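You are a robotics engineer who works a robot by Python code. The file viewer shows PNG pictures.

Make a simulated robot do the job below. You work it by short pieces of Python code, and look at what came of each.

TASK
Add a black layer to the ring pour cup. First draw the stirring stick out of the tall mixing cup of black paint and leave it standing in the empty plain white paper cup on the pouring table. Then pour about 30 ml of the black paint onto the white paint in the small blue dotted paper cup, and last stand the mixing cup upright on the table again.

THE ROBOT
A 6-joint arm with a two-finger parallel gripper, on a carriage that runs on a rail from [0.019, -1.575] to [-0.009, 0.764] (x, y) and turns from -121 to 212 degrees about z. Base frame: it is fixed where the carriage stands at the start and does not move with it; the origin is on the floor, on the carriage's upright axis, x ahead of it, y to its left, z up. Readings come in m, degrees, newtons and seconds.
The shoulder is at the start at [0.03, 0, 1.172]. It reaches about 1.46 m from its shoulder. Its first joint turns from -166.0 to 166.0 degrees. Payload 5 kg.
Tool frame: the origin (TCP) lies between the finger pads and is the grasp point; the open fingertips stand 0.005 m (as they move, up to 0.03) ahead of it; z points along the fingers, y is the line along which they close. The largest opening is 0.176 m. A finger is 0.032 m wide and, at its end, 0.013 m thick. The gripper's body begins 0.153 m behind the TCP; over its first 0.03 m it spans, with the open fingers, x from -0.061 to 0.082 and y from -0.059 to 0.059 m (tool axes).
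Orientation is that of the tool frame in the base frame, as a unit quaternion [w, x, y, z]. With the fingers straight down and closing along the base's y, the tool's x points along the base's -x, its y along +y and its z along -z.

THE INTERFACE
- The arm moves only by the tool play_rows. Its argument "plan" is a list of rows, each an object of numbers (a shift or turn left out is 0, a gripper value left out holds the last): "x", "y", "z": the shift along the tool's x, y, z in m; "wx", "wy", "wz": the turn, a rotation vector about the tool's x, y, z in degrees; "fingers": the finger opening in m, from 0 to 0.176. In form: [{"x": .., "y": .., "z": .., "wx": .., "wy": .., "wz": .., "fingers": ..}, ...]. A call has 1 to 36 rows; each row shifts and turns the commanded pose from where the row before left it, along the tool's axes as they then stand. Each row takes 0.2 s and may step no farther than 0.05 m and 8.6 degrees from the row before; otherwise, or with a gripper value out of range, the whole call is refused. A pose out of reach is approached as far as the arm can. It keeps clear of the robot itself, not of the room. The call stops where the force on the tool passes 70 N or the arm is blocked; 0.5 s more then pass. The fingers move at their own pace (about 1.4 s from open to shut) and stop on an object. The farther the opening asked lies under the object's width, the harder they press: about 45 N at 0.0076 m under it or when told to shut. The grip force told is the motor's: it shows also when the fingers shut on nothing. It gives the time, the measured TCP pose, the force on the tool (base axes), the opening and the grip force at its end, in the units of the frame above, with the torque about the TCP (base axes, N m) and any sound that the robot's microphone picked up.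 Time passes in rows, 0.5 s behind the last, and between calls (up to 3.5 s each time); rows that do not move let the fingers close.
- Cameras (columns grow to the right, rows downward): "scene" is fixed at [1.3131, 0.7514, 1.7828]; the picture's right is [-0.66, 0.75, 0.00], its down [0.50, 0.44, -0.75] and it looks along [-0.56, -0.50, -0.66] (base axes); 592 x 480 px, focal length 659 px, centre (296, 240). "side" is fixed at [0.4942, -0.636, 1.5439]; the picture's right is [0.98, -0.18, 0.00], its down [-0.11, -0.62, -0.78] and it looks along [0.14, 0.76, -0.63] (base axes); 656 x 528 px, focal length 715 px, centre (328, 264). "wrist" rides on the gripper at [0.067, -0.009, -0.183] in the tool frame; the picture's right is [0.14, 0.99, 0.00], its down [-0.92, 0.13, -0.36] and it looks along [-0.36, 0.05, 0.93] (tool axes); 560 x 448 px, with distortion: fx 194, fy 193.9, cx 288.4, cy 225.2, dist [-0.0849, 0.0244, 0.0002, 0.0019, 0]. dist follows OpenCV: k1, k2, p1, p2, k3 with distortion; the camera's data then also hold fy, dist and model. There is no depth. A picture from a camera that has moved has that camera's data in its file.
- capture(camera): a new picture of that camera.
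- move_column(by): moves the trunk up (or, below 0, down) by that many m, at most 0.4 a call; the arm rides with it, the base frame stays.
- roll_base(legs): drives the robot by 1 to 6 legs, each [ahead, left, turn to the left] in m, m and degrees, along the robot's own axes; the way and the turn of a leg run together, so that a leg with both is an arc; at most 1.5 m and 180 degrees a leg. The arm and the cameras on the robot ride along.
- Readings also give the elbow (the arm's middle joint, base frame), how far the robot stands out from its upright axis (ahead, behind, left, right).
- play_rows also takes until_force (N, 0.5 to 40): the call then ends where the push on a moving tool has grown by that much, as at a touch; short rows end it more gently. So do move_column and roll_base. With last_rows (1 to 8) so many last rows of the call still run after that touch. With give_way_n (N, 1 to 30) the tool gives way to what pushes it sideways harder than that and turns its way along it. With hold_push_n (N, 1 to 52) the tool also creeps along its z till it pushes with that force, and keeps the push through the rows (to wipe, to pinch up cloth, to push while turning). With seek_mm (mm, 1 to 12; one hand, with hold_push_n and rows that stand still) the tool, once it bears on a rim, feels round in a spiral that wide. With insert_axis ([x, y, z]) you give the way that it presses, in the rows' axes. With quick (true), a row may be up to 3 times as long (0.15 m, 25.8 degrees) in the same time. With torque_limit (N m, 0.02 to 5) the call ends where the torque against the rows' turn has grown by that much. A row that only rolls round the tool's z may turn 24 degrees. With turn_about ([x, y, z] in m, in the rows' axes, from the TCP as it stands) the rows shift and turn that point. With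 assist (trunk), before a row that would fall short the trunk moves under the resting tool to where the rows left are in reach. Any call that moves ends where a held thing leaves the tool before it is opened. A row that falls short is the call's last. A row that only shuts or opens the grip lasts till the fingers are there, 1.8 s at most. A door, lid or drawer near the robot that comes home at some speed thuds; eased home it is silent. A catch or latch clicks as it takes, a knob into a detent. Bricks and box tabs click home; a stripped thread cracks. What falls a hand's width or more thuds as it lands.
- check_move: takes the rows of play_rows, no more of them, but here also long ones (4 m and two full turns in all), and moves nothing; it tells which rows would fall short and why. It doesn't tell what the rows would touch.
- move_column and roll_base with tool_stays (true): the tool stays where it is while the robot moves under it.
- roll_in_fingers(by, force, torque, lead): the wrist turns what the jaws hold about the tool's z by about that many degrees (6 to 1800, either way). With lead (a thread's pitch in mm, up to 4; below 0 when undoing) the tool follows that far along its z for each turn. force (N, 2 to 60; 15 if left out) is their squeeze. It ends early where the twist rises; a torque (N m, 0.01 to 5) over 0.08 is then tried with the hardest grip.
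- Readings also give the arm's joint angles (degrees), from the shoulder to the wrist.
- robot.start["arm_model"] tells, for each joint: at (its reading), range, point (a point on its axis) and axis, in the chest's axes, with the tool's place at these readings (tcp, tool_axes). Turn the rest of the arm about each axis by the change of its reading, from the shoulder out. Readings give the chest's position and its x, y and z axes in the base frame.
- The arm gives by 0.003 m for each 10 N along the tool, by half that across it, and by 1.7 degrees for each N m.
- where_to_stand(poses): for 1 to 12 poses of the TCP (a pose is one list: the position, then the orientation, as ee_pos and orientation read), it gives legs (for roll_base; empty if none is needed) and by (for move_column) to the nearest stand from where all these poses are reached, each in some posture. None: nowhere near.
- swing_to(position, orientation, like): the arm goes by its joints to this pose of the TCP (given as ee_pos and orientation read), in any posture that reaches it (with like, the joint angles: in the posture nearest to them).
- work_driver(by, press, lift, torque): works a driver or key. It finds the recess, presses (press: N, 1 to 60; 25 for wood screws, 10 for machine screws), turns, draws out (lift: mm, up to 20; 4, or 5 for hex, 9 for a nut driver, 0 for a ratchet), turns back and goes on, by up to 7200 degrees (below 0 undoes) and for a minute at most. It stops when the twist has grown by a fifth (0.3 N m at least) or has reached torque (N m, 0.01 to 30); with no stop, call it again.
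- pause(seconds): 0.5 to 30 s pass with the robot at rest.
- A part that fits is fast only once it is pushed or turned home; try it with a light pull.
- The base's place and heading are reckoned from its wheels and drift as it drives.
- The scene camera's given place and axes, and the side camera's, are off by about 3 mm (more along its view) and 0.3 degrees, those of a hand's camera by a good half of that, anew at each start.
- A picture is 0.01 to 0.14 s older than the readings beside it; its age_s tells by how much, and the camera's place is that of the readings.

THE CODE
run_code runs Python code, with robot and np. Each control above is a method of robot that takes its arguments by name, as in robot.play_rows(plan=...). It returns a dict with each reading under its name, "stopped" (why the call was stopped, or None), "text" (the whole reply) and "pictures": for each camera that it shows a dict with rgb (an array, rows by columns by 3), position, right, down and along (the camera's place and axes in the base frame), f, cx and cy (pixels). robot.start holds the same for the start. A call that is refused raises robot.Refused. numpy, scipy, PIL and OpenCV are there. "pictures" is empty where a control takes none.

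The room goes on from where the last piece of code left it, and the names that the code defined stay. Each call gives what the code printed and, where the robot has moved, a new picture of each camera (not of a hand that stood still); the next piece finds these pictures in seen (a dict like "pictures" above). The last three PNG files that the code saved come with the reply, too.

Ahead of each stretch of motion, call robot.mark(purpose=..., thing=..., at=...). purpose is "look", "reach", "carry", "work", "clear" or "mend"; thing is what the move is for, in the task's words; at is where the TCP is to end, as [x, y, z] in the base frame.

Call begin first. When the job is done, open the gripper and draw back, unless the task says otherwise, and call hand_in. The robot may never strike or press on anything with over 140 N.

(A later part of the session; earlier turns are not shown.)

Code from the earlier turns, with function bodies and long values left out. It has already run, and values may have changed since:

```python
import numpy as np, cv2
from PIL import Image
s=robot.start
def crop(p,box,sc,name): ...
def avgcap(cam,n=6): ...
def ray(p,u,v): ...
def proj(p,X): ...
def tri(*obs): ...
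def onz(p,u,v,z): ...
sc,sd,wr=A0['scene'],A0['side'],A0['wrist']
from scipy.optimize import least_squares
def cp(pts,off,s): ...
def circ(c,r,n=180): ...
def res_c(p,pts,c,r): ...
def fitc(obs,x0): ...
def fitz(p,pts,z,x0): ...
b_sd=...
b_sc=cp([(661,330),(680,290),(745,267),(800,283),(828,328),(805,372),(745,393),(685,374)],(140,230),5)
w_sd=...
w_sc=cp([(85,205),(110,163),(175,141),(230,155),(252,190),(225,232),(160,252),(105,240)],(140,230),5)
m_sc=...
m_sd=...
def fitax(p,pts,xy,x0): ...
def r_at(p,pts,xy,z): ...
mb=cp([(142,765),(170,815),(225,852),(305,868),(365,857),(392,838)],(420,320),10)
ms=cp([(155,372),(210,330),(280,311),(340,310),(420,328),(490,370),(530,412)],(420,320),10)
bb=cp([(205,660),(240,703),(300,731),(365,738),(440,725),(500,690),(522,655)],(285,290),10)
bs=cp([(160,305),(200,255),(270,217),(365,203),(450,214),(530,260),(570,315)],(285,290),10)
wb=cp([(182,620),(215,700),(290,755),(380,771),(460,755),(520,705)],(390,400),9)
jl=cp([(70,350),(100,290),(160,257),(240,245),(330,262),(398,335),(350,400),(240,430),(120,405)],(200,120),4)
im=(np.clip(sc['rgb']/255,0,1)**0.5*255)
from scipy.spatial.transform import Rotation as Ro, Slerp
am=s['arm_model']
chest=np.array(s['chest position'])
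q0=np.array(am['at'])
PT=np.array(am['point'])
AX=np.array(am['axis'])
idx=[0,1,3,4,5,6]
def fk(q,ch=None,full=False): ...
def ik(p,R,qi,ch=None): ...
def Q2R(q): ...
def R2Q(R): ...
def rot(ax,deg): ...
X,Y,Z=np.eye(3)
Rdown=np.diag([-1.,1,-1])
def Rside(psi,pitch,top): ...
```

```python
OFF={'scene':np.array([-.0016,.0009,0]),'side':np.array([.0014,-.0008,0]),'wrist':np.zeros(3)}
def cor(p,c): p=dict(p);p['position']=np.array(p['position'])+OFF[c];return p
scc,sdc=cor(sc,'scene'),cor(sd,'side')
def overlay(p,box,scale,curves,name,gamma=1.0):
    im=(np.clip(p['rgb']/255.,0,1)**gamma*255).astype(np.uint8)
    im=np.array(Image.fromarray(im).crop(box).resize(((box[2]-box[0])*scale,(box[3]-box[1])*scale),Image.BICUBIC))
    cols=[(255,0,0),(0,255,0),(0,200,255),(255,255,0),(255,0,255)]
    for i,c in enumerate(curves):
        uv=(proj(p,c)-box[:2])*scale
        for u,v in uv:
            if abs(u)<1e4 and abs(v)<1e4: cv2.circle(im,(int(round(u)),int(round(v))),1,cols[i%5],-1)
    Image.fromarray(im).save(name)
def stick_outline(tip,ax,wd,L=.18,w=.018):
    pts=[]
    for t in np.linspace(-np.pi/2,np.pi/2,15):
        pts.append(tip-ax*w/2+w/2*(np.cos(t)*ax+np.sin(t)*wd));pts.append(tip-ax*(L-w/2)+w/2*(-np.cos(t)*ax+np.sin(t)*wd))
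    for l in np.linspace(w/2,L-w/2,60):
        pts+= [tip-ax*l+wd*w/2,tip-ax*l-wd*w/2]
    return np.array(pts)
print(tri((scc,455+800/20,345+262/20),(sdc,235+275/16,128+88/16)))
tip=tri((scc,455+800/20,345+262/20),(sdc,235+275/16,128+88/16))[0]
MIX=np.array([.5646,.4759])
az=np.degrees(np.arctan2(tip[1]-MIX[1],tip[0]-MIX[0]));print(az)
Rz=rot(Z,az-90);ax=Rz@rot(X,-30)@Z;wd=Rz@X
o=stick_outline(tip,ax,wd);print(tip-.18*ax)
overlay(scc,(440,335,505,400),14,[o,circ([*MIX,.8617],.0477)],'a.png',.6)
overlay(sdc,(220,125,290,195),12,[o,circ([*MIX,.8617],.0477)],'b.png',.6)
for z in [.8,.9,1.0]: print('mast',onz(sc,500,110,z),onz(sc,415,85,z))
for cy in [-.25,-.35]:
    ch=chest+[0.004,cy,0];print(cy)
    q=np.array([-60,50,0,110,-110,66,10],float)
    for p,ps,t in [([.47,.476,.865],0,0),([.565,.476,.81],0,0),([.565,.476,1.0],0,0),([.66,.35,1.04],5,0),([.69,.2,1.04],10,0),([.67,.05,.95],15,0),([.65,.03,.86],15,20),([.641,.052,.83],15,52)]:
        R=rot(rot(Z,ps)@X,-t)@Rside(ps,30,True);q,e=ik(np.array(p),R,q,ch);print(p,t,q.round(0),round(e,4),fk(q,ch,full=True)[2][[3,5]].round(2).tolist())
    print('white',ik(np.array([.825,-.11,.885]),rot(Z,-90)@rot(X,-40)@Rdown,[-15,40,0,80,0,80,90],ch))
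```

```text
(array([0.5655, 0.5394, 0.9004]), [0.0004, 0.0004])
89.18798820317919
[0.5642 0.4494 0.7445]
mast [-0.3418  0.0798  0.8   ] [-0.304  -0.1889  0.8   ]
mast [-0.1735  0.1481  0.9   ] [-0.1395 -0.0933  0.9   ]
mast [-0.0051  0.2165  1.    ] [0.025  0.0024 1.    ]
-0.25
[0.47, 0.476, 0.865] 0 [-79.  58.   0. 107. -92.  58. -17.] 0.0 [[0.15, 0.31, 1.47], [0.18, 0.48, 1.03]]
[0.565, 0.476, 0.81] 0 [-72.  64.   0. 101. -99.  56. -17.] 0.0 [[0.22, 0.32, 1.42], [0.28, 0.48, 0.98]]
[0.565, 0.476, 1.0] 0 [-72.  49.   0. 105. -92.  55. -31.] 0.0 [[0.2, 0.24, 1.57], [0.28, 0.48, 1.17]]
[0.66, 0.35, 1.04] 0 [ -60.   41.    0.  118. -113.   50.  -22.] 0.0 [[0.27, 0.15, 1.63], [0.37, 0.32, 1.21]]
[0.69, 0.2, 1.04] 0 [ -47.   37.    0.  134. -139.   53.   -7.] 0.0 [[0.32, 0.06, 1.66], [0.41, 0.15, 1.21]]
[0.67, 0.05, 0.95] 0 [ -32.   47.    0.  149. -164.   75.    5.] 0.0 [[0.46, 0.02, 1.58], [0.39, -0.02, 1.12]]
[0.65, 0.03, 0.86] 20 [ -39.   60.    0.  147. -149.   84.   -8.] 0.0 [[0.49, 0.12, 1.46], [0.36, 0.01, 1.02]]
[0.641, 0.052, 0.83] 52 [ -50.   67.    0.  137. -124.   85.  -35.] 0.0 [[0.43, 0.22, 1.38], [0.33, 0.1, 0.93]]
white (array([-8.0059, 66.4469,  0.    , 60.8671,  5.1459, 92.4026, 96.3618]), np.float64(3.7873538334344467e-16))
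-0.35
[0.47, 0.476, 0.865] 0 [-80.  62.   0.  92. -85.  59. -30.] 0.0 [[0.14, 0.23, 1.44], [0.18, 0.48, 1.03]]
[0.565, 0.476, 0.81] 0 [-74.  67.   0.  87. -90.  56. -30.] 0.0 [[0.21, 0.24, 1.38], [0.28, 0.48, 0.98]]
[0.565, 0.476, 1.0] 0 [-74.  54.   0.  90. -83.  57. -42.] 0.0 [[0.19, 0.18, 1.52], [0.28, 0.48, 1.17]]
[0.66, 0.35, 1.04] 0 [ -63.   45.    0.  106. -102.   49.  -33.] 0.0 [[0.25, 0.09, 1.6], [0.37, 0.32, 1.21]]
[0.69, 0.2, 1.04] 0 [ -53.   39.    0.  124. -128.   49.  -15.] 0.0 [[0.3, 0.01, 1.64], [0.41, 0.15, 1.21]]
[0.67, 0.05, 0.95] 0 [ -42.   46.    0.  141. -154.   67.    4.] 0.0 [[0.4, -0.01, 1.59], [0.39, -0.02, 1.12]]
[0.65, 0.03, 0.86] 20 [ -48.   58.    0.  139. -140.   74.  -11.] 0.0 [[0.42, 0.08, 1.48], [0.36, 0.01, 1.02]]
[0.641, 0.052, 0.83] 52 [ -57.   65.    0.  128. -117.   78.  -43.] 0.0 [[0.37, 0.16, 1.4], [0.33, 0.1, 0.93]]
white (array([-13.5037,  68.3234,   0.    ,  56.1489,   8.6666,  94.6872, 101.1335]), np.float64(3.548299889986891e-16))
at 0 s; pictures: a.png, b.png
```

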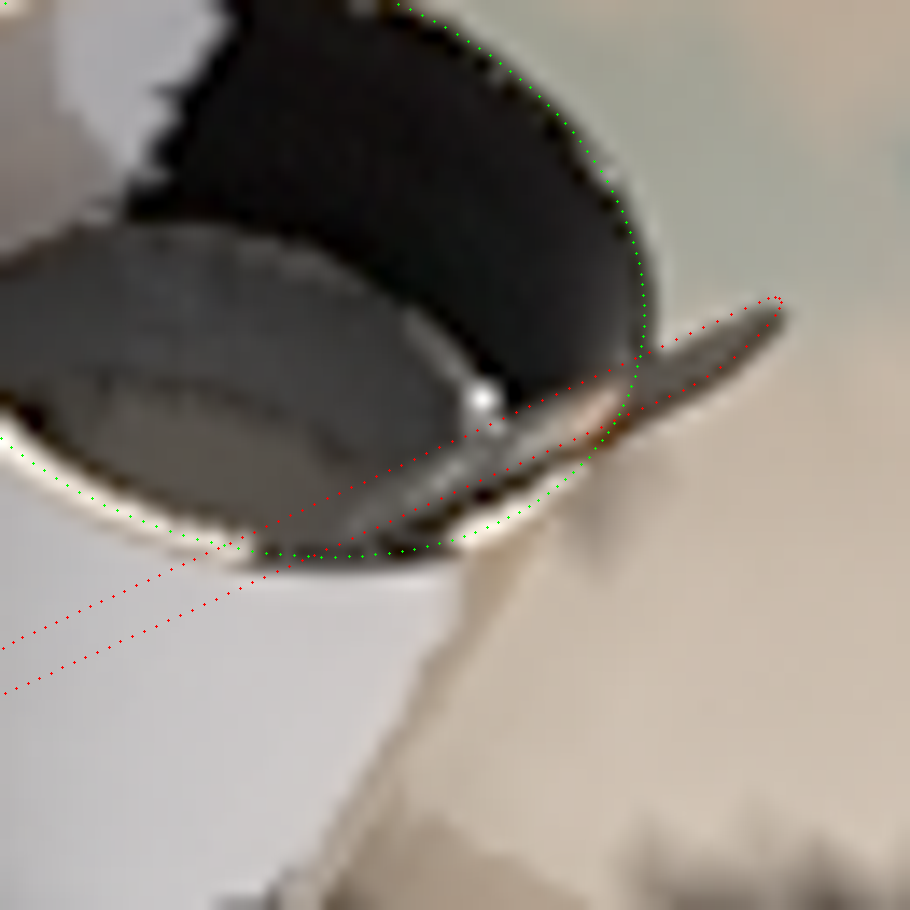

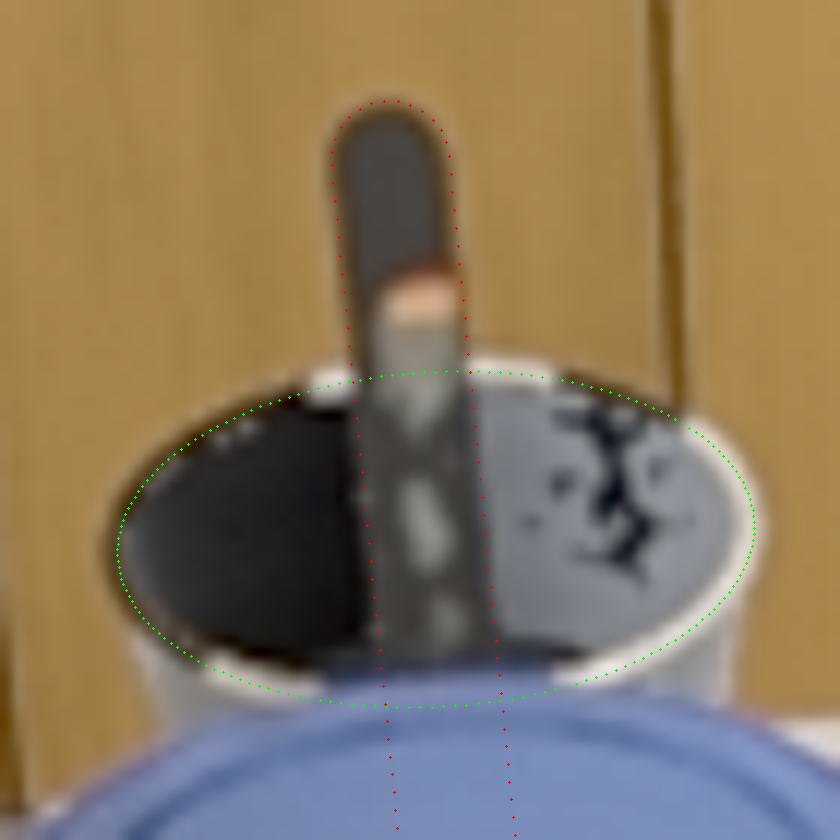

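```python
q=np.array([-20,55,0,100,-70,70,60],float)
for p,ps,t in [([.68,.435,.88],160,0),([.565,.476,.81],160,0),([.6,.46,.92],160,0),([.72,.3,.93],158,0),([.68,.1,.93],155,0),([.58,.03,.88],155,20),([.591,.057,.83],155,52),([.591,.057,.83],150,58)]:
    R=rot(rot(Z,ps)@X,t)@Rside(ps,30,True);q,e=ik(np.array(p),R,q);print(p,t,q.round(0),round(e,4),fk(q,full=True)[2][[3,5]].round(2).tolist(),R[:,2].round(2))
print('white',ik(np.array([.825,-.11,.885]),rot(Z,-90)@rot(X,-40)@Rdown,[-15,40,0,80,0,80,90]))
cur={'p':np.array(s['ee_pos']),'R':Q2R(s['orientation'])}
def torows(poses,p=None,R=None):
    p=cur['p'] if p is None else p;R=cur['R'] if R is None else R;rows=[]
    for P_ in poses:
        p2,R2=np.array(P_[0]),P_[1]
        d=R.T@(p2-p);w=np.degrees(Ro.from_matrix(R.T@R2).as_rotvec())
        row=dict(zip(['x','y','z','wx','wy','wz'],[round(float(a),6) for a in np.r_[d,w]]))
        if len(P_)>2 and P_[2] is not None: row['fingers']=round(float(P_[2]),5)
        rows.append(row);p,R=p2,R2
    return rows
def steps(rows): return max(np.linalg.norm([r['x'],r['y'],r['z']]) for r in rows).round(4),max(np.linalg.norm([r['wx'],r['wy'],r['wz']]) for r in rows).round(2),len(rows)
Rs=rot(X,-30)@Rdown
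keys=[([.565,.58,.97],Rs),([.565,.54,.905],Rs),([.565,.476,1.08],Rdown),([.75,-.11,1.06],rot(Z,-90)@Rdown),([.825,-.11,.885],rot(Z,-90)@rot(X,-40)@Rdown),([.86,-.11,.95],rot(Z,-90)@rot(X,-40)@Rdown),([.70,.43,.9],Rside(160,30,True)),([.565,.476,.81],Rside(160,30,True)),([.72,.3,.93],Rside(158,30,True)),([.591,.057,.83],rot(rot(Z,152)@X,56)@Rside(152,30,True))]
print(robot.check_move(plan=torows(keys))['text'])
```

```text
[0.68, 0.435, 0.88] 0 [-20.  69.   0.  67.  34.  95.  26.] 0.0 [[0.62, 0.21, 1.36], [0.95, 0.34, 1.05]] [-0.81  0.3  -0.5 ]
[0.565, 0.476, 0.81] 0 [-25.  69.   0.  82.  38.  82.  20.] 0.0 [[0.59, 0.26, 1.37], [0.84, 0.38, 0.98]] [-0.81  0.3  -0.5 ]
[0.6, 0.46, 0.92] 0 [-23.  62.   0.  81.  36.  89.  25.] 0.0 [[0.58, 0.23, 1.43], [0.87, 0.36, 1.09]] [-0.81  0.3  -0.5 ]
[0.72, 0.3, 0.93] 0 [-11.  66.   0.  69.  29.  99.  23.] 0.0 [[0.63, 0.12, 1.4], [0.99, 0.19, 1.1]] [-0.8   0.32 -0.5 ]
[0.68, 0.1, 0.93] 0 [ 1. 61.  0. 82. 20. 95. 14.] 0.0 [[0.62, -0.01, 1.44], [0.94, -0.02, 1.1]] [-0.78  0.37 -0.5 ]
[0.58, 0.03, 0.88] 20 [ 3. 62.  0. 93. 10. 87. 28.] 0.0 [[0.62, -0.03, 1.44], [0.87, -0.04, 1.04]] [-0.86  0.21 -0.47]
[0.591, 0.057, 0.83] 52 [-4. 72.  0. 82.  4. 98. 58.] 0.0 [[0.66, 0.04, 1.33], [0.91, 0.05, 0.93]] [-0.95  0.01 -0.31]
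[0.591, 0.057, 0.83] 58 [ -2.  73.   0.  81.   6. 101.  64.] 0.0 [[0.66, 0.02, 1.32], [0.91, 0.04, 0.92]] [-0.96  0.07 -0.26]
white (array([ 6.1459, 66.4401,  0.    , 60.8847, -3.9448, 92.5093, 85.1071]), np.float64(4.804663387339589e-16))
every row is in reach
at 0 s; pictures: scene, wrist, side
```

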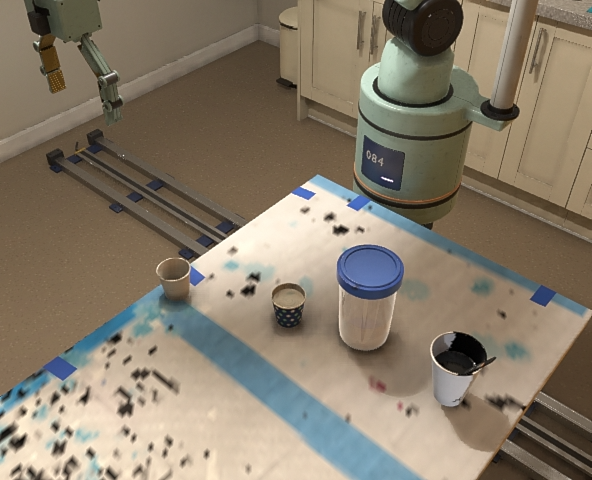

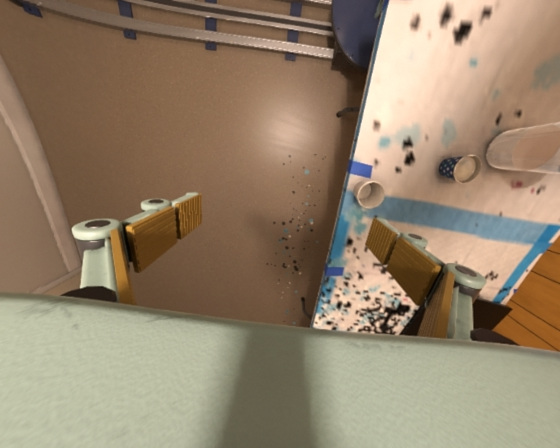

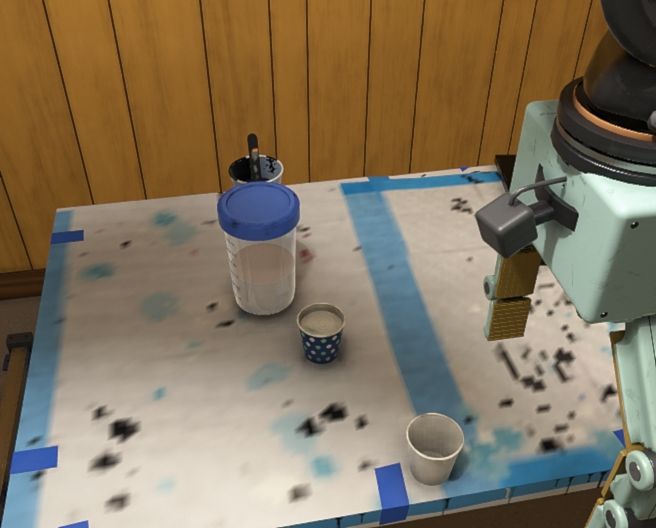

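```python
from math import comb
def bez(ctrl,t):
    c=np.array(ctrl,float);n=len(c)-1
    return sum(comb(n,i)*(1-t)**(n-i)*t**i*c[i] for i in range(n+1))
def prof(n,a=.3,b=None):
    b=a if b is None else b
    t=(np.arange(n)+.5)/n;v=np.minimum(1,np.minimum(t/a if a>0 else 1,(1-t)/b if b>0 else 1));v=np.sin(v*np.pi/2)
    return np.cumsum(v)/v.sum()
def sm(x,a=0,b=1): x=np.clip((x-a)/(b-a),0,1);return x*x*(3-2*x)
def slerp(Ra,Rb,t): return Ra@Ro.from_rotvec(t*Ro.from_matrix(Ra.T@Rb).as_rotvec()).as_matrix()
def curve(ctrl,Ra,Rb,n,fa=None,fb=None,rr=(0,1),fr=(0,1),a=.3,b=None):
    ts=np.linspace(0,1,400);pts=np.array([bez(ctrl,t) for t in ts]);L=np.r_[0,np.cumsum(np.linalg.norm(np.diff(pts,axis=0),axis=1))]
    out=[]
    for u in prof(n,a,b):
        t=np.interp(u*L[-1],L,ts)
        out.append((bez(ctrl,t),slerp(Ra,Rb,sm(u,*rr)),None if fa is None else fa+(fb-fa)*sm(u,*fr)))
    return out
log=[]
def play(poses,**kw):
    rows=torows(poses);r=robot.play_rows(plan=rows,**kw);log.append(r)
    pm,Rm=np.array(r['ee_pos']),Q2R(r['orientation'])
    print(r['text']);print('err',(pm-poses[-1][0]).round(4),np.degrees(Ro.from_matrix(Rm@poses[-1][1].T).as_rotvec()).round(2))
    if r['stopped']: cur['p'],cur['R']=pm,Rm
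    else: cur['p'],cur['R']=np.array(poses[-1][0]),poses[-1][1]
    return r
sax=rot(X,-30)@Z; tip=np.array([.5655,.5392,.8998])
pre=tip+0.06*sax
ps=curve([cur['p'],[.68,.15,1.12],[.5655,.66,1.11],pre],cur['R'],Rs,28,rr=(.1,.92))
ps=[(p,R,.05 if i>=10 else None) for i,(p,R,_) in enumerate(ps)]
rows=torows(ps);print(steps(rows));print(np.array([p for p,_,_ in ps])[12:].round(3));print(robot.check_move(plan=rows)['text'])
robot.mark(purpose='reach',thing='stirring stick',at=list(tip+.005*sax))
r=play(ps)
```

```text
(np.float64(0.0457), np.float64(2.51), 28)
[[0.665 0.121 1.112]
 [0.658 0.166 1.11 ]
 [0.65  0.21  1.107]
 [0.642 0.255 1.103]
 [0.634 0.3   1.099]
 [0.626 0.345 1.094]
 [0.617 0.389 1.087]
 [0.608 0.433 1.079]
 [0.598 0.476 1.068]
 [0.589 0.515 1.054]
 [0.58  0.549 1.036]
 [0.572 0.572 1.013]
 [0.568 0.58  0.987]
 [0.566 0.576 0.967]
 [0.566 0.571 0.956]
 [0.566 0.569 0.952]]
every row is in reach
time_s: 6.1
ee_pos: [0.5635, 0.5685, 0.9488]
orientation: [-0.003, 0.0, 0.966, -0.26]
ft_force: [1.1, 0.4, 0.4]
ft_torque: [-0.02, 0.01, 0.01]
grip_width: 0.0501
grasp_force: 0.1
joint angles: [-53.9, 52.3, 0.0, 82.0, -17.9, 71.8, 63.6]
elbow: [0.3493, 0.4384, 1.5302]
joints allow a turn about the tool's z of: [100.0, -230.0]
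trunk travel left (down, up): [-0.139, 0.211]
robot x, y, heading: [-0.0056, -0.0003, -0.1]
stands out: [0.627, 0.247, 0.996, 1.807]
chest position: [0.0, -0.0014, 1.1712]
chest axes: [[1.0, 0.0, 0.0], [0.0, 1.0, 0.0], [0.0, 0.0, 1.0]]
err [-0.002  -0.0007 -0.003 ] [-0.13  0.33 -0.09]
at 6 s; pictures: scene, wrist, side
```

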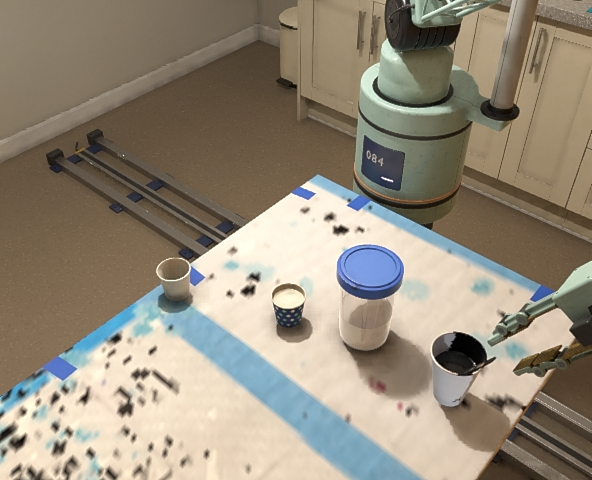

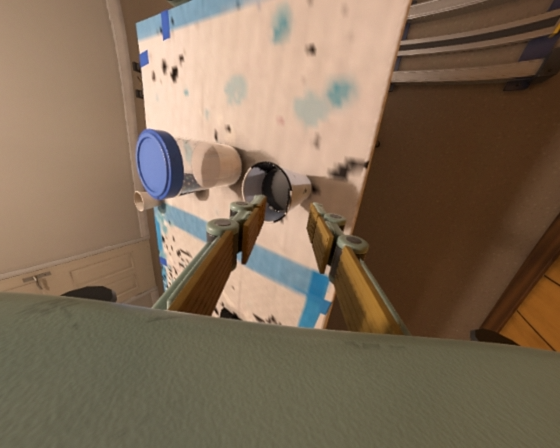

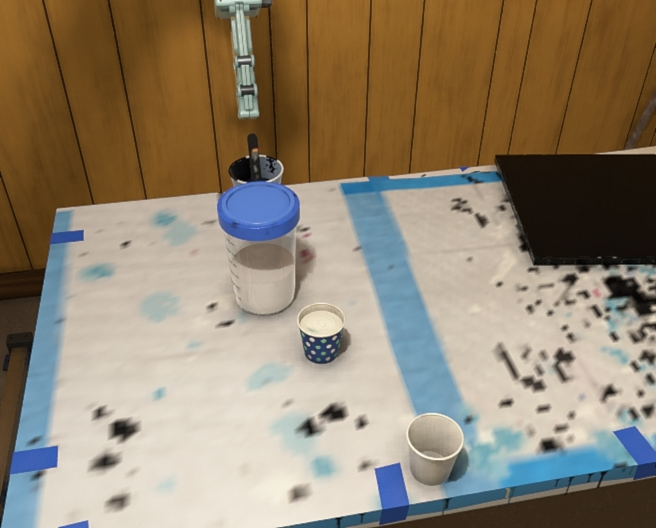

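```python
A1={c:cor(avgcap(c,8),c) for c in ['scene','side','wrist']}
w=A1['wrist'];print({k:v for k,v in w.items() if k!='rgb'})
rr=robot.check_move(plan=[{'x':0}]);print(rr.keys())
print(robot.capture(camera='wrist').keys())
# tool pose from the camera's data
w0=s['pictures']['wrist'];C0=np.stack([w0['right'],w0['down'],w0['along']],1);R0=Q2R(s['orientation'])
Rtc=R0.T@C0;ptc=R0.T@(w0['position']-np.array(s['ee_pos']))
def toolpose(w):
    C=np.stack([w['right'],w['down'],w['along']],1);R=Ro.from_matrix(C@Rtc.T).as_matrix();return w['position']-R@ptc,R
pm,Rm=toolpose(w);print(pm,cur['p'])
def pads(p,R,g,zt=.03):
    o=[]
    for sg in (-1,1):
        o+=[p+R@np.array([x,sg*g/2,zt]) for x in np.linspace(-.016,.016,9)]
        o+=[p+R@np.array([x,sg*g/2,z]) for x in (-.016,.016) for z in np.linspace(zt-.036,zt,9)]
    return np.array(o)
o=stick_outline(tip,sax,X)
cv=[o,circ([*MIX,.8617],.0477),pads(pm,Rm,.05)]
overlay(w,(225,145,345,255),8,cv,'a.png',.7)
overlay(A1['scene'],(425,300,560,400),7,cv,'b.png',.7)
overlay(A1['side'],(215,60,295,195),7,cv,'c.png',.7)
for z in [.742,.76,.80,.83]:
    c=onz(A1['side'],532,259,z);print(c,onz(A1['side'],495,156,z),proj(sc,c),proj(w,c))
```

```text
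{'position': array([0.4985, 0.6513, 1.112 ]), 'right': array([-0.1398,  0.8566, -0.4968]), 'down': array([0.9243, 0.2928, 0.2447]), 'along': array([ 0.3551, -0.425 , -0.8327]), 'f': 194.0, 'cx': 288.4, 'cy': 225.2, 'fy': 193.9, 'dist': array([-0.0849,  0.0244,  0.0002,  0.0019,  0.    ]), 'model': 'radial', 'age_s': 0.045}
dict_keys(['stopped', 'text', 'every row is in reach', 'pictures'])
dict_keys(['stopped', 'text', 'taken', 'pictures'])
[0.5642 0.5676 0.9468] [0.5655 0.5692 0.9518]
[1.0324 0.2811 0.742 ] [1.0947 0.6345 0.742 ] [[194.2289 505.9823]] [[228.438  310.2631]]
[1.0203 0.2605 0.76  ] [1.0812 0.6059 0.76  ] [[190.1688 487.412 ]] [[220.2548 307.7797]]
[0.9935 0.2147 0.8   ] [1.0514 0.5425 0.8   ] [[181.2814 446.7631]] [[201.2741 301.9082]]
[0.9735 0.1804 0.83  ] [1.0289 0.495  0.83  ] [[174.7356 416.8237]] [[186.3064 297.1752]]
at 6 s; pictures: scene, wrist, side, a.png, b.png, c.png
```

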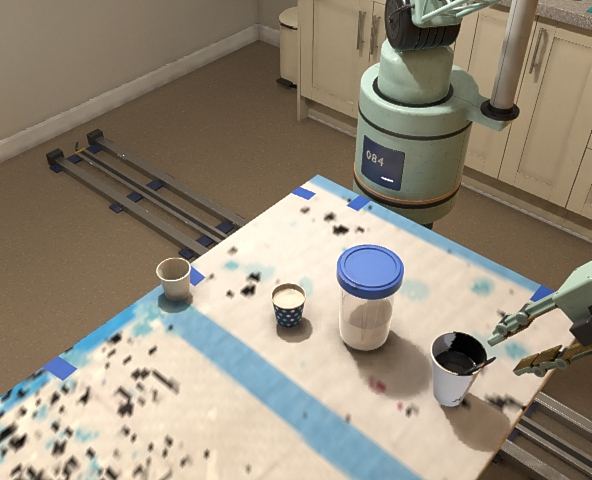

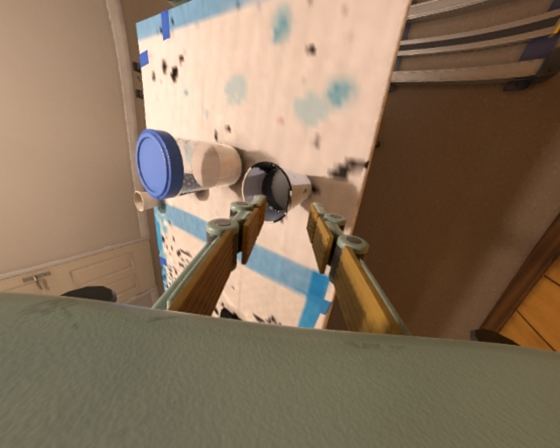

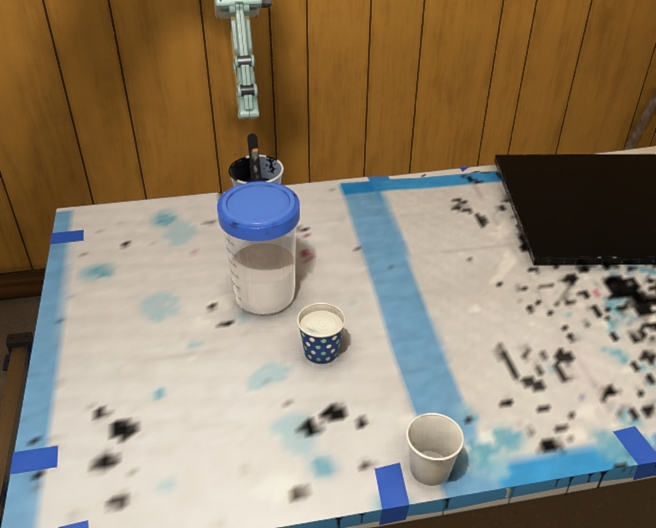

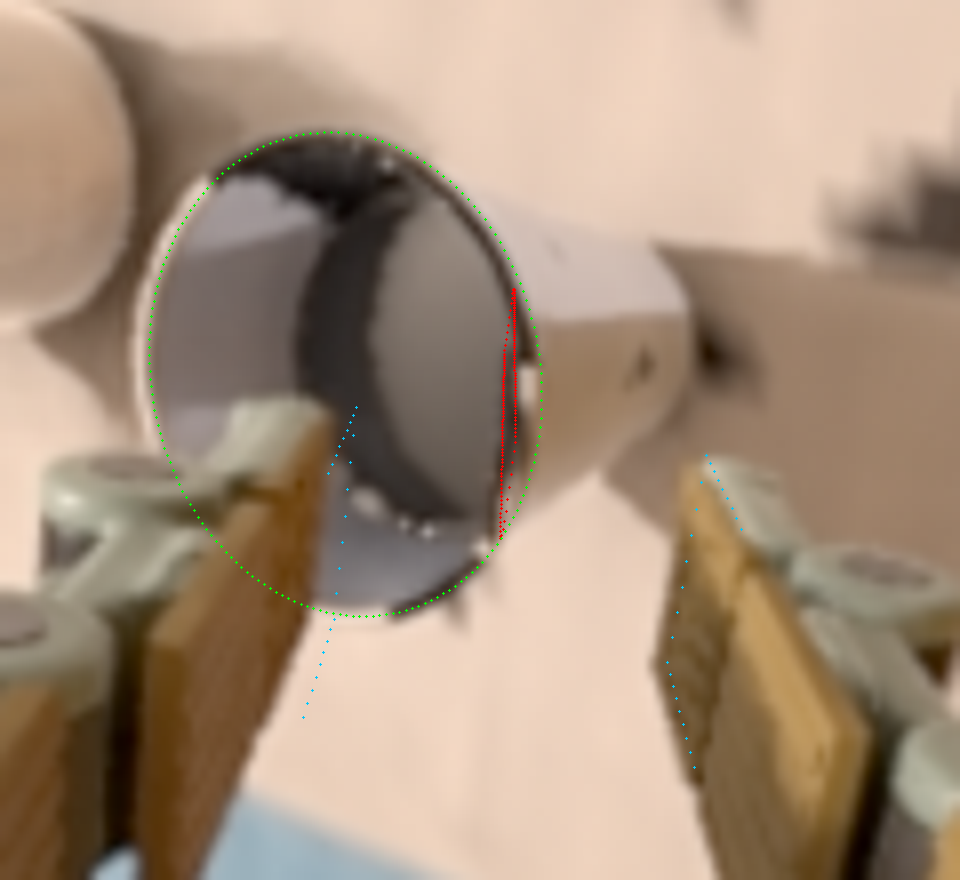

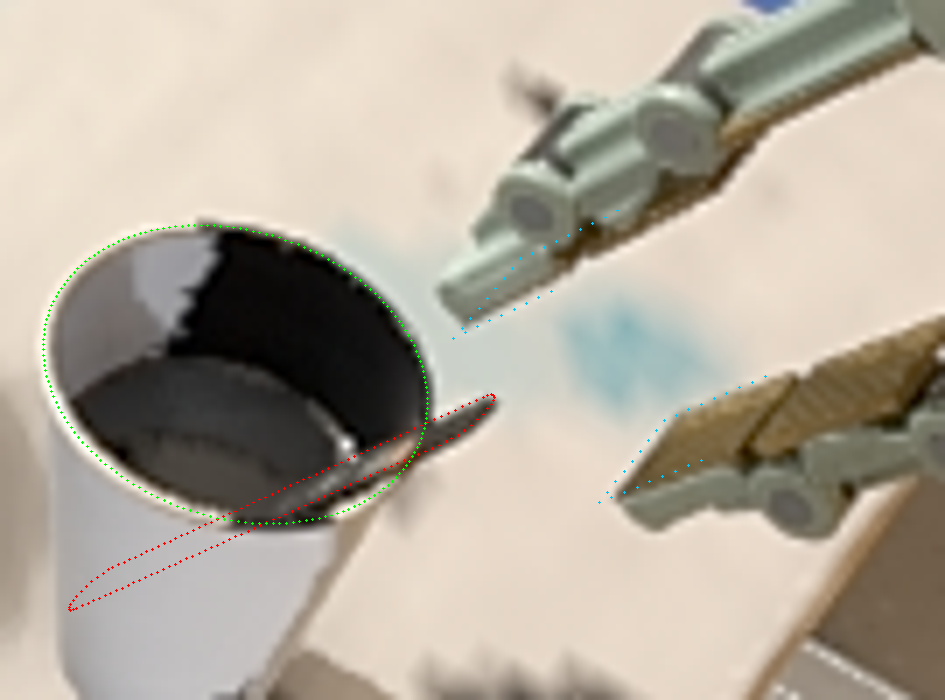

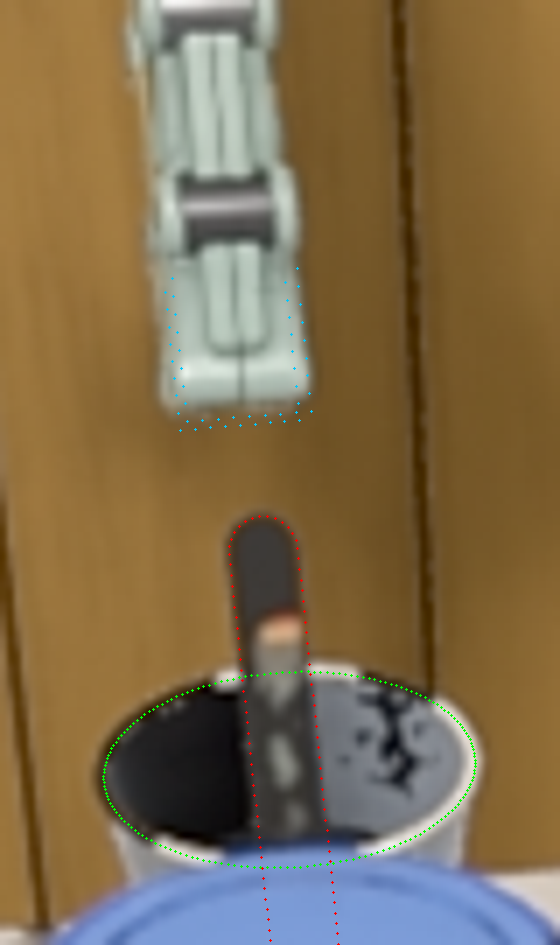

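```python
cur['p']=np.array(r['ee_pos']);cur['R']=slerp(Rs,Q2R(r['orientation']),.7)
print(fk(np.array(r['joint angles'])))
nrm=rot(X,-30)@Y
g=cur['p']-0.054*sax+[.002,0,0]-0.0012*nrm
robot.mark(purpose='reach',thing='stirring stick',at=list(g))
ps=curve([cur['p'],g],cur['R'],Rs,6)
ps=[(p,R,.024) for p,R,_ in ps]+[(g,Rs,0.0)]
r=play(ps)
```

```text
(array([0.5645, 0.5666, 0.9484]), array([[-1.    ,  0.0008, -0.0043],
       [ 0.0029,  0.8651, -0.5016],
       [ 0.0033, -0.5016, -0.8651]]))
time_s: 8.6
ee_pos: [0.5658, 0.5409, 0.9044]
orientation: [0.0, 0.002, 0.967, -0.256]
ft_force: [0.8, -0.4, 0.6]
ft_torque: [0.1, 0.04, 0.03]
grip_width: 0.0021
grasp_force: 37.0
joint angles: [-52.7, 53.3, 0.0, 86.5, -19.2, 65.9, 64.8]
elbow: [0.3621, 0.4384, 1.5264]
joints allow a turn about the tool's z of: [100.0, -230.0]
trunk travel left (down, up): [-0.139, 0.211]
robot x, y, heading: [-0.0056, -0.0003, -0.1]
stands out: [0.629, 0.247, 0.996, 1.807]
chest position: [0.0, -0.0014, 1.1711]
chest axes: [[1.0, 0.0, 0.0], [0.0, 1.0, 0.0], [0.0, 0.0, 1.0]]
err [0.0003 0.0004 0.0018] [ 0.34 -0.06 -0.22]
at 9 s; pictures: scene, wrist, side
```

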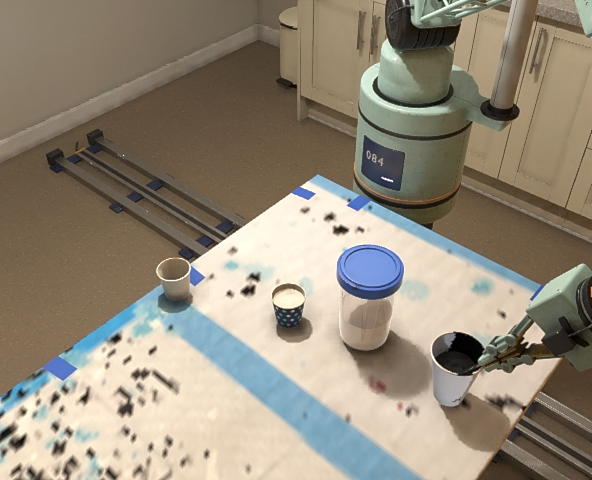

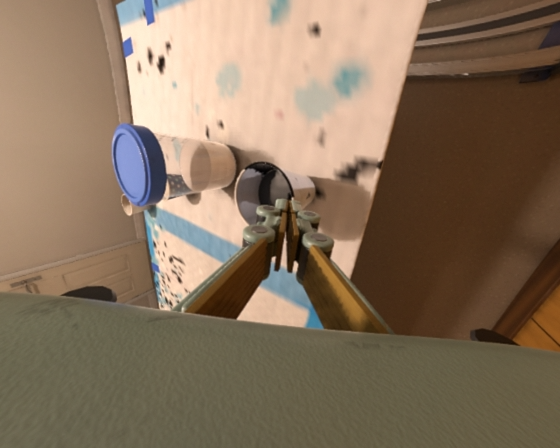

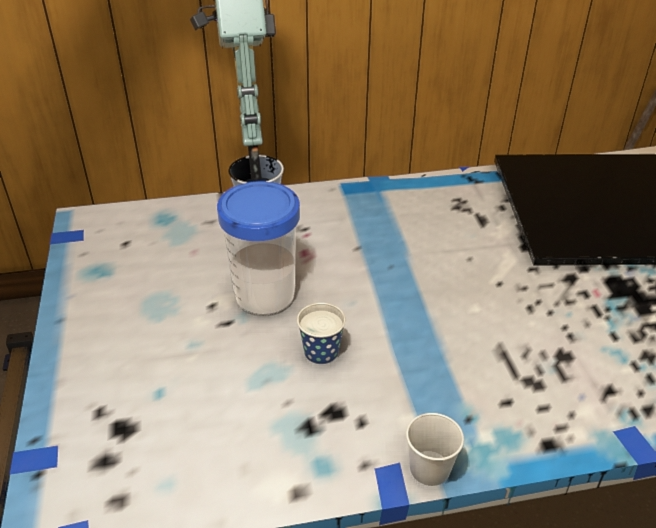

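```python
LS=.184
f0=cur['p']+cur['R'][:,2]*LS; f1=np.array([.565,.476,.875])
fp=curve([f0,f0+sax*.04,f1-[0,0,.06],f1],cur['R'],Rdown,16,rr=(0,.85))
ps=[(p-R[:,2]*LS,R) for p,R,_ in fp]
ps+= [ps[-1]]*10
print(steps(torows(ps)))
robot.mark(purpose='carry',thing='stirring stick',at=list(ps[-1][0]))
r=play(ps)
crop(r['pictures']['side'],(215,50,295,195),7,'a.png');crop(r['pictures']['scene'],(410,250,520,410),6,'b.png')
```

```text
(np.float64(0.0177), np.float64(4.18), 26)
time_s: 13.9
ee_pos: [0.5656, 0.4751, 1.0603]
orientation: [0.002, -0.003, 1.0, -0.003]
ft_force: [0.0, -0.8, -0.2]
mean force: [-0.1, 0.08, 0.08]
ft_torque: [0.04, 0.0, 0.0]
grip_width: 0.0021
grasp_force: 37.0
joint angles: [-41.8, 30.2, 0.0, 107.4, -0.6, 42.4, 42.0]
elbow: [0.3035, 0.2446, 1.7119]
joints allow a turn about the tool's z of: [130.0, -210.0]
trunk travel left (down, up): [-0.139, 0.211]
robot x, y, heading: [-0.0056, -0.0003, -0.1]
stands out: [0.636, 0.247, 0.996, 1.807]
chest position: [0.0, -0.0014, 1.1711]
chest axes: [[1.0, 0.0, 0.0], [0.0, 1.0, 0.0], [0.0, 0.0, 1.0]]
err [ 0.0006 -0.0009  0.0013] [-0.34 -0.23  0.34]
Traceback (most recent call last):
  File "code11", line 10, in <module>
    crop(r['pictures']['side'],(215,50,295,195),7,'a.png');crop(r['pictures']['scene'],(410,250,520,410),6,'b.png')
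         ~~~~~~~~~~~~~^^^^^^^^
KeyError: 'side'
at 14 s; pictures: scene, wrist, side
```

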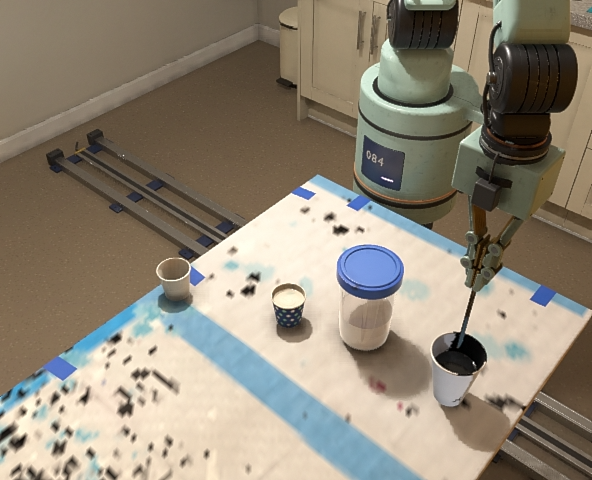

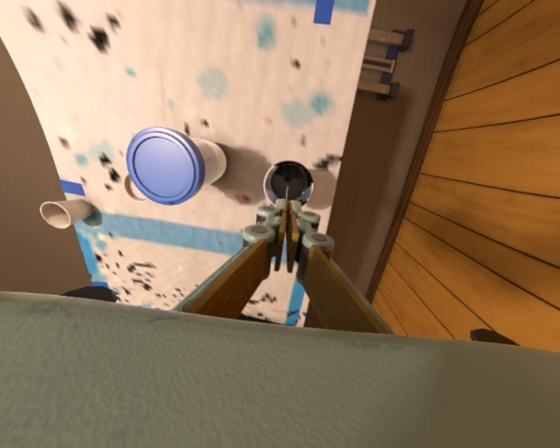

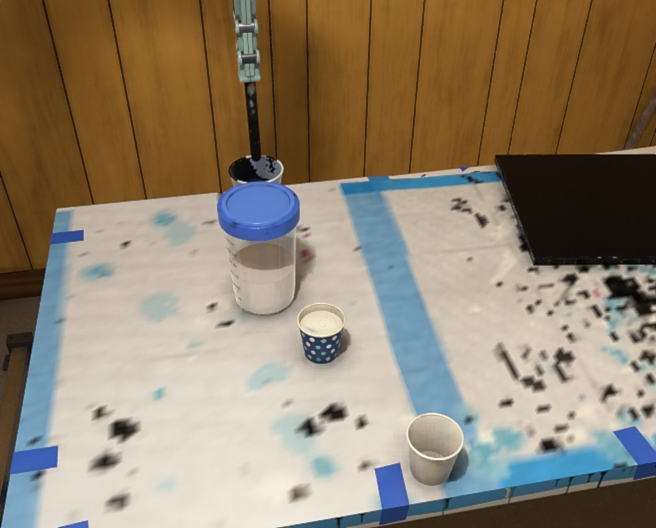

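```python
A2={c:cor(avgcap(c,8),c) for c in ['scene','side','wrist']}
def held_stick(p,R,L=None):
    L=LS if L is None else L
    return stick_outline(p+R[:,2]*(L-.18),-R[:,2],R[:,0])
cv=[held_stick(cur['p'],cur['R']),circ([*MIX,.8617],.0477)]
overlay(A2['side'],(220,110,295,195),11,cv,'a.png',.6);overlay(A2['scene'],(425,300,500,385),11,cv,'b.png',.6)
overlay(A2['wrist'],(250,150,330,220),11,cv[1:],'c.png',.6)
```

```text
at 14 s; pictures: a.png, b.png, c.png
```

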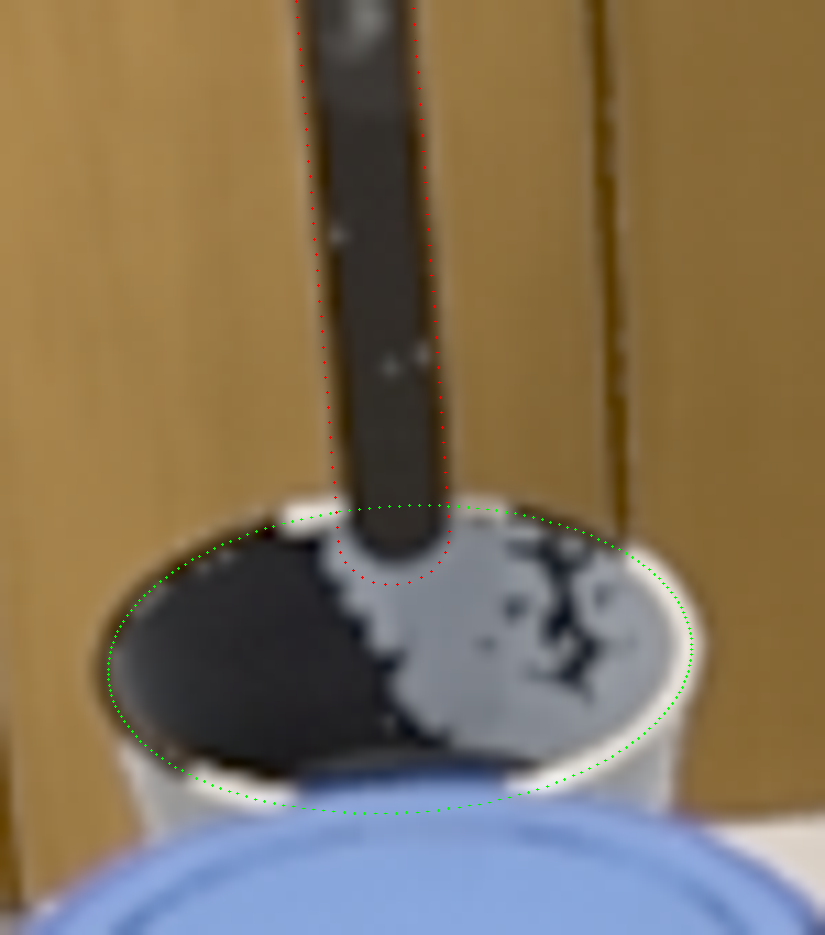

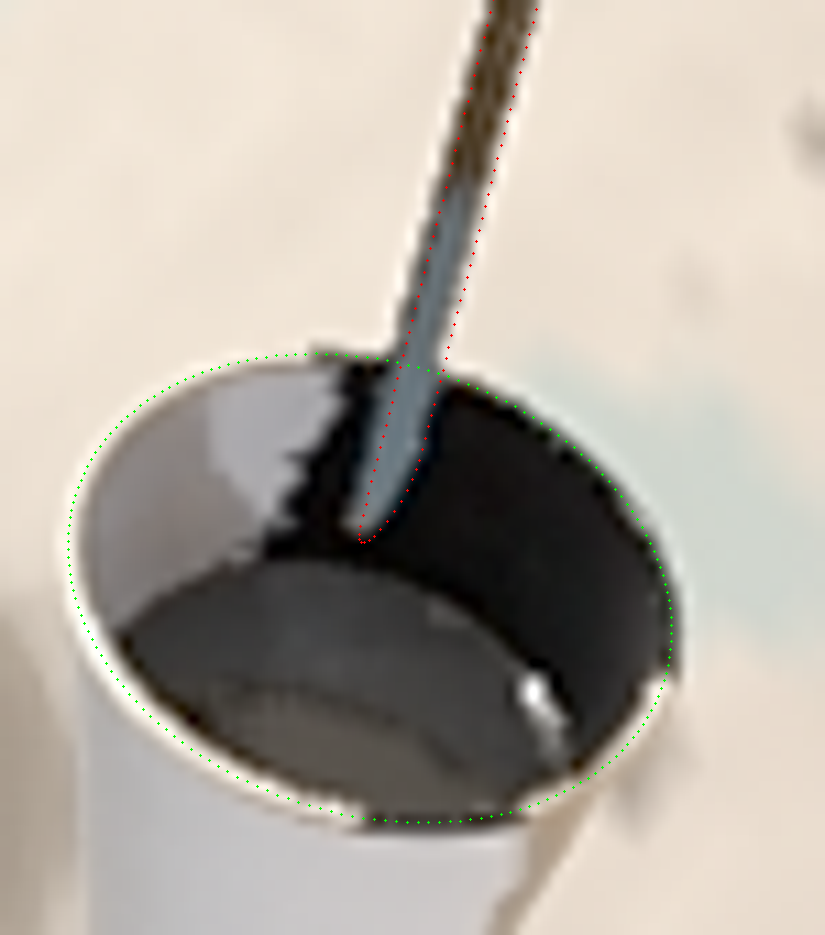

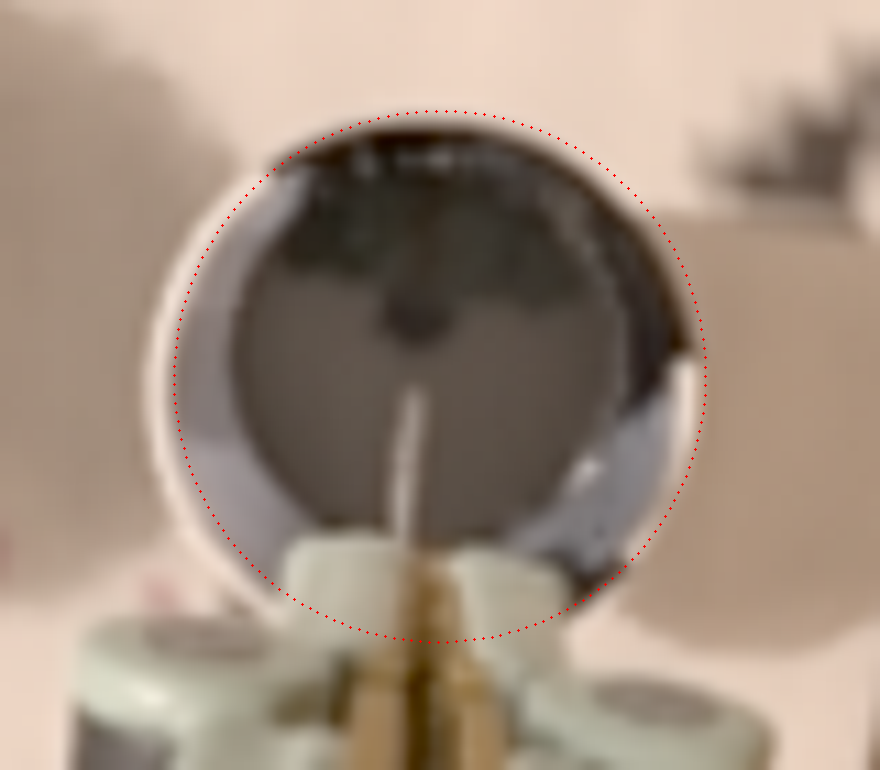

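```python
LS=.1805
WH=np.array([.727,-.1101])
wi=cp([(300,462),(360,457),(420,472),(470,505)],(390,400),9)
for z in [.742,.745,.748]: print(z,r_at(sd,wi,[.7256,-.1095],z))
f0=cur['p']+cur['R'][:,2]*LS; f1=np.array([WH[0]+.012,WH[1],.825])
fp=curve([f0,[.70,.47,.935],[.80,.35,.91],[.77,-.10,.92],f1+[.025,0,.07],f1],cur['R'],Rdown,27)
ps=[]
for (p,_,_),u in zip(fp,prof(27)):
    R=rot(Y,22*sm(u,.45,1))@rot(Z,-90*sm(u,.05,.9))@Rdown;ps.append((p-R[:,2]*LS,R))
rows=torows(ps);print(steps(rows));print(np.array([p for p,_,_ in fp]).round(3));print(robot.check_move(plan=rows)['text'])
robot.mark(purpose='carry',thing='stirring stick',at=[.817,-.110,.893])
r=play(ps)
A3={c:cor(avgcap(c,6),c) for c in ['scene','side','wrist']}
cv=[held_stick(cur['p'],cur['R']),circ([*WH,.8104],.0348)]
overlay(A3['side'],(390,350,500,495),7,cv,'a.png',.8);overlay(A3['scene'],(130,220,210,310),10,cv,'b.png',.8)
overlay(A3['wrist'],(250,150,330,220),11,cv,'c.png',.8)
```

```text
0.742 [0.0272 0.0275 0.0272 0.0262]
0.745 [0.0252 0.0253 0.025  0.0242]
0.748 [0.0232 0.023  0.0228 0.0224]
(np.float64(0.0357), np.float64(7.54), 27)
[[ 0.568  0.476  0.88 ]
 [ 0.577  0.475  0.883]
 [ 0.592  0.473  0.889]
 [ 0.612  0.467  0.895]
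 [ 0.635  0.456  0.901]
 [ 0.658  0.439  0.906]
 [ 0.68   0.415  0.91 ]
 [ 0.698  0.386  0.913]
 [ 0.713  0.356  0.914]
 [ 0.725  0.324  0.915]
 [ 0.735  0.291  0.915]
 [ 0.743  0.258  0.914]
 [ 0.75   0.224  0.914]
 [ 0.755  0.191  0.913]
 [ 0.759  0.157  0.912]
 [ 0.762  0.123  0.91 ]
 [ 0.764  0.089  0.908]
 [ 0.765  0.055  0.905]
 [ 0.766  0.021  0.901]
 [ 0.765 -0.013  0.897]
 [ 0.763 -0.045  0.89 ]
 [ 0.76  -0.073  0.882]
 [ 0.755 -0.095  0.869]
 [ 0.749 -0.107  0.852]
 [ 0.743 -0.11   0.837]
 [ 0.74  -0.11   0.828]
 [ 0.739 -0.11   0.825]]
every row is in reach
time_s: 19.8
ee_pos: [0.8075, -0.1102, 0.9937]
orientation: [-0.132, 0.695, 0.694, -0.132]
ft_force: [0.9, 0.1, -0.5]
ft_torque: [0.03, -0.03, 0.05]
grip_width: 0.0021
grasp_force: 37.2
joint angles: [7.0, 48.4, 0.0, 81.3, -2.7, 71.8, 84.4]
elbow: [0.5406, -0.0634, 1.5681]
joints allow a turn about the tool's z of: [80.0, -250.0]
trunk travel left (down, up): [-0.139, 0.211]
robot x, y, heading: [-0.0056, -0.0003, -0.1]
stands out: [0.989, 0.247, 0.996, 1.807]
chest position: [-0.0001, -0.0014, 1.1712]
chest axes: [[1.0, 0.0, 0.0001], [0.0, 1.0, 0.0], [-0.0001, 0.0, 1.0]]
err [ 0.0009 -0.0001  0.0013] [-0.02 -0.48 -0.08]
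at 21 s; pictures: scene, wrist, side, a.png, b.png, c.png
```

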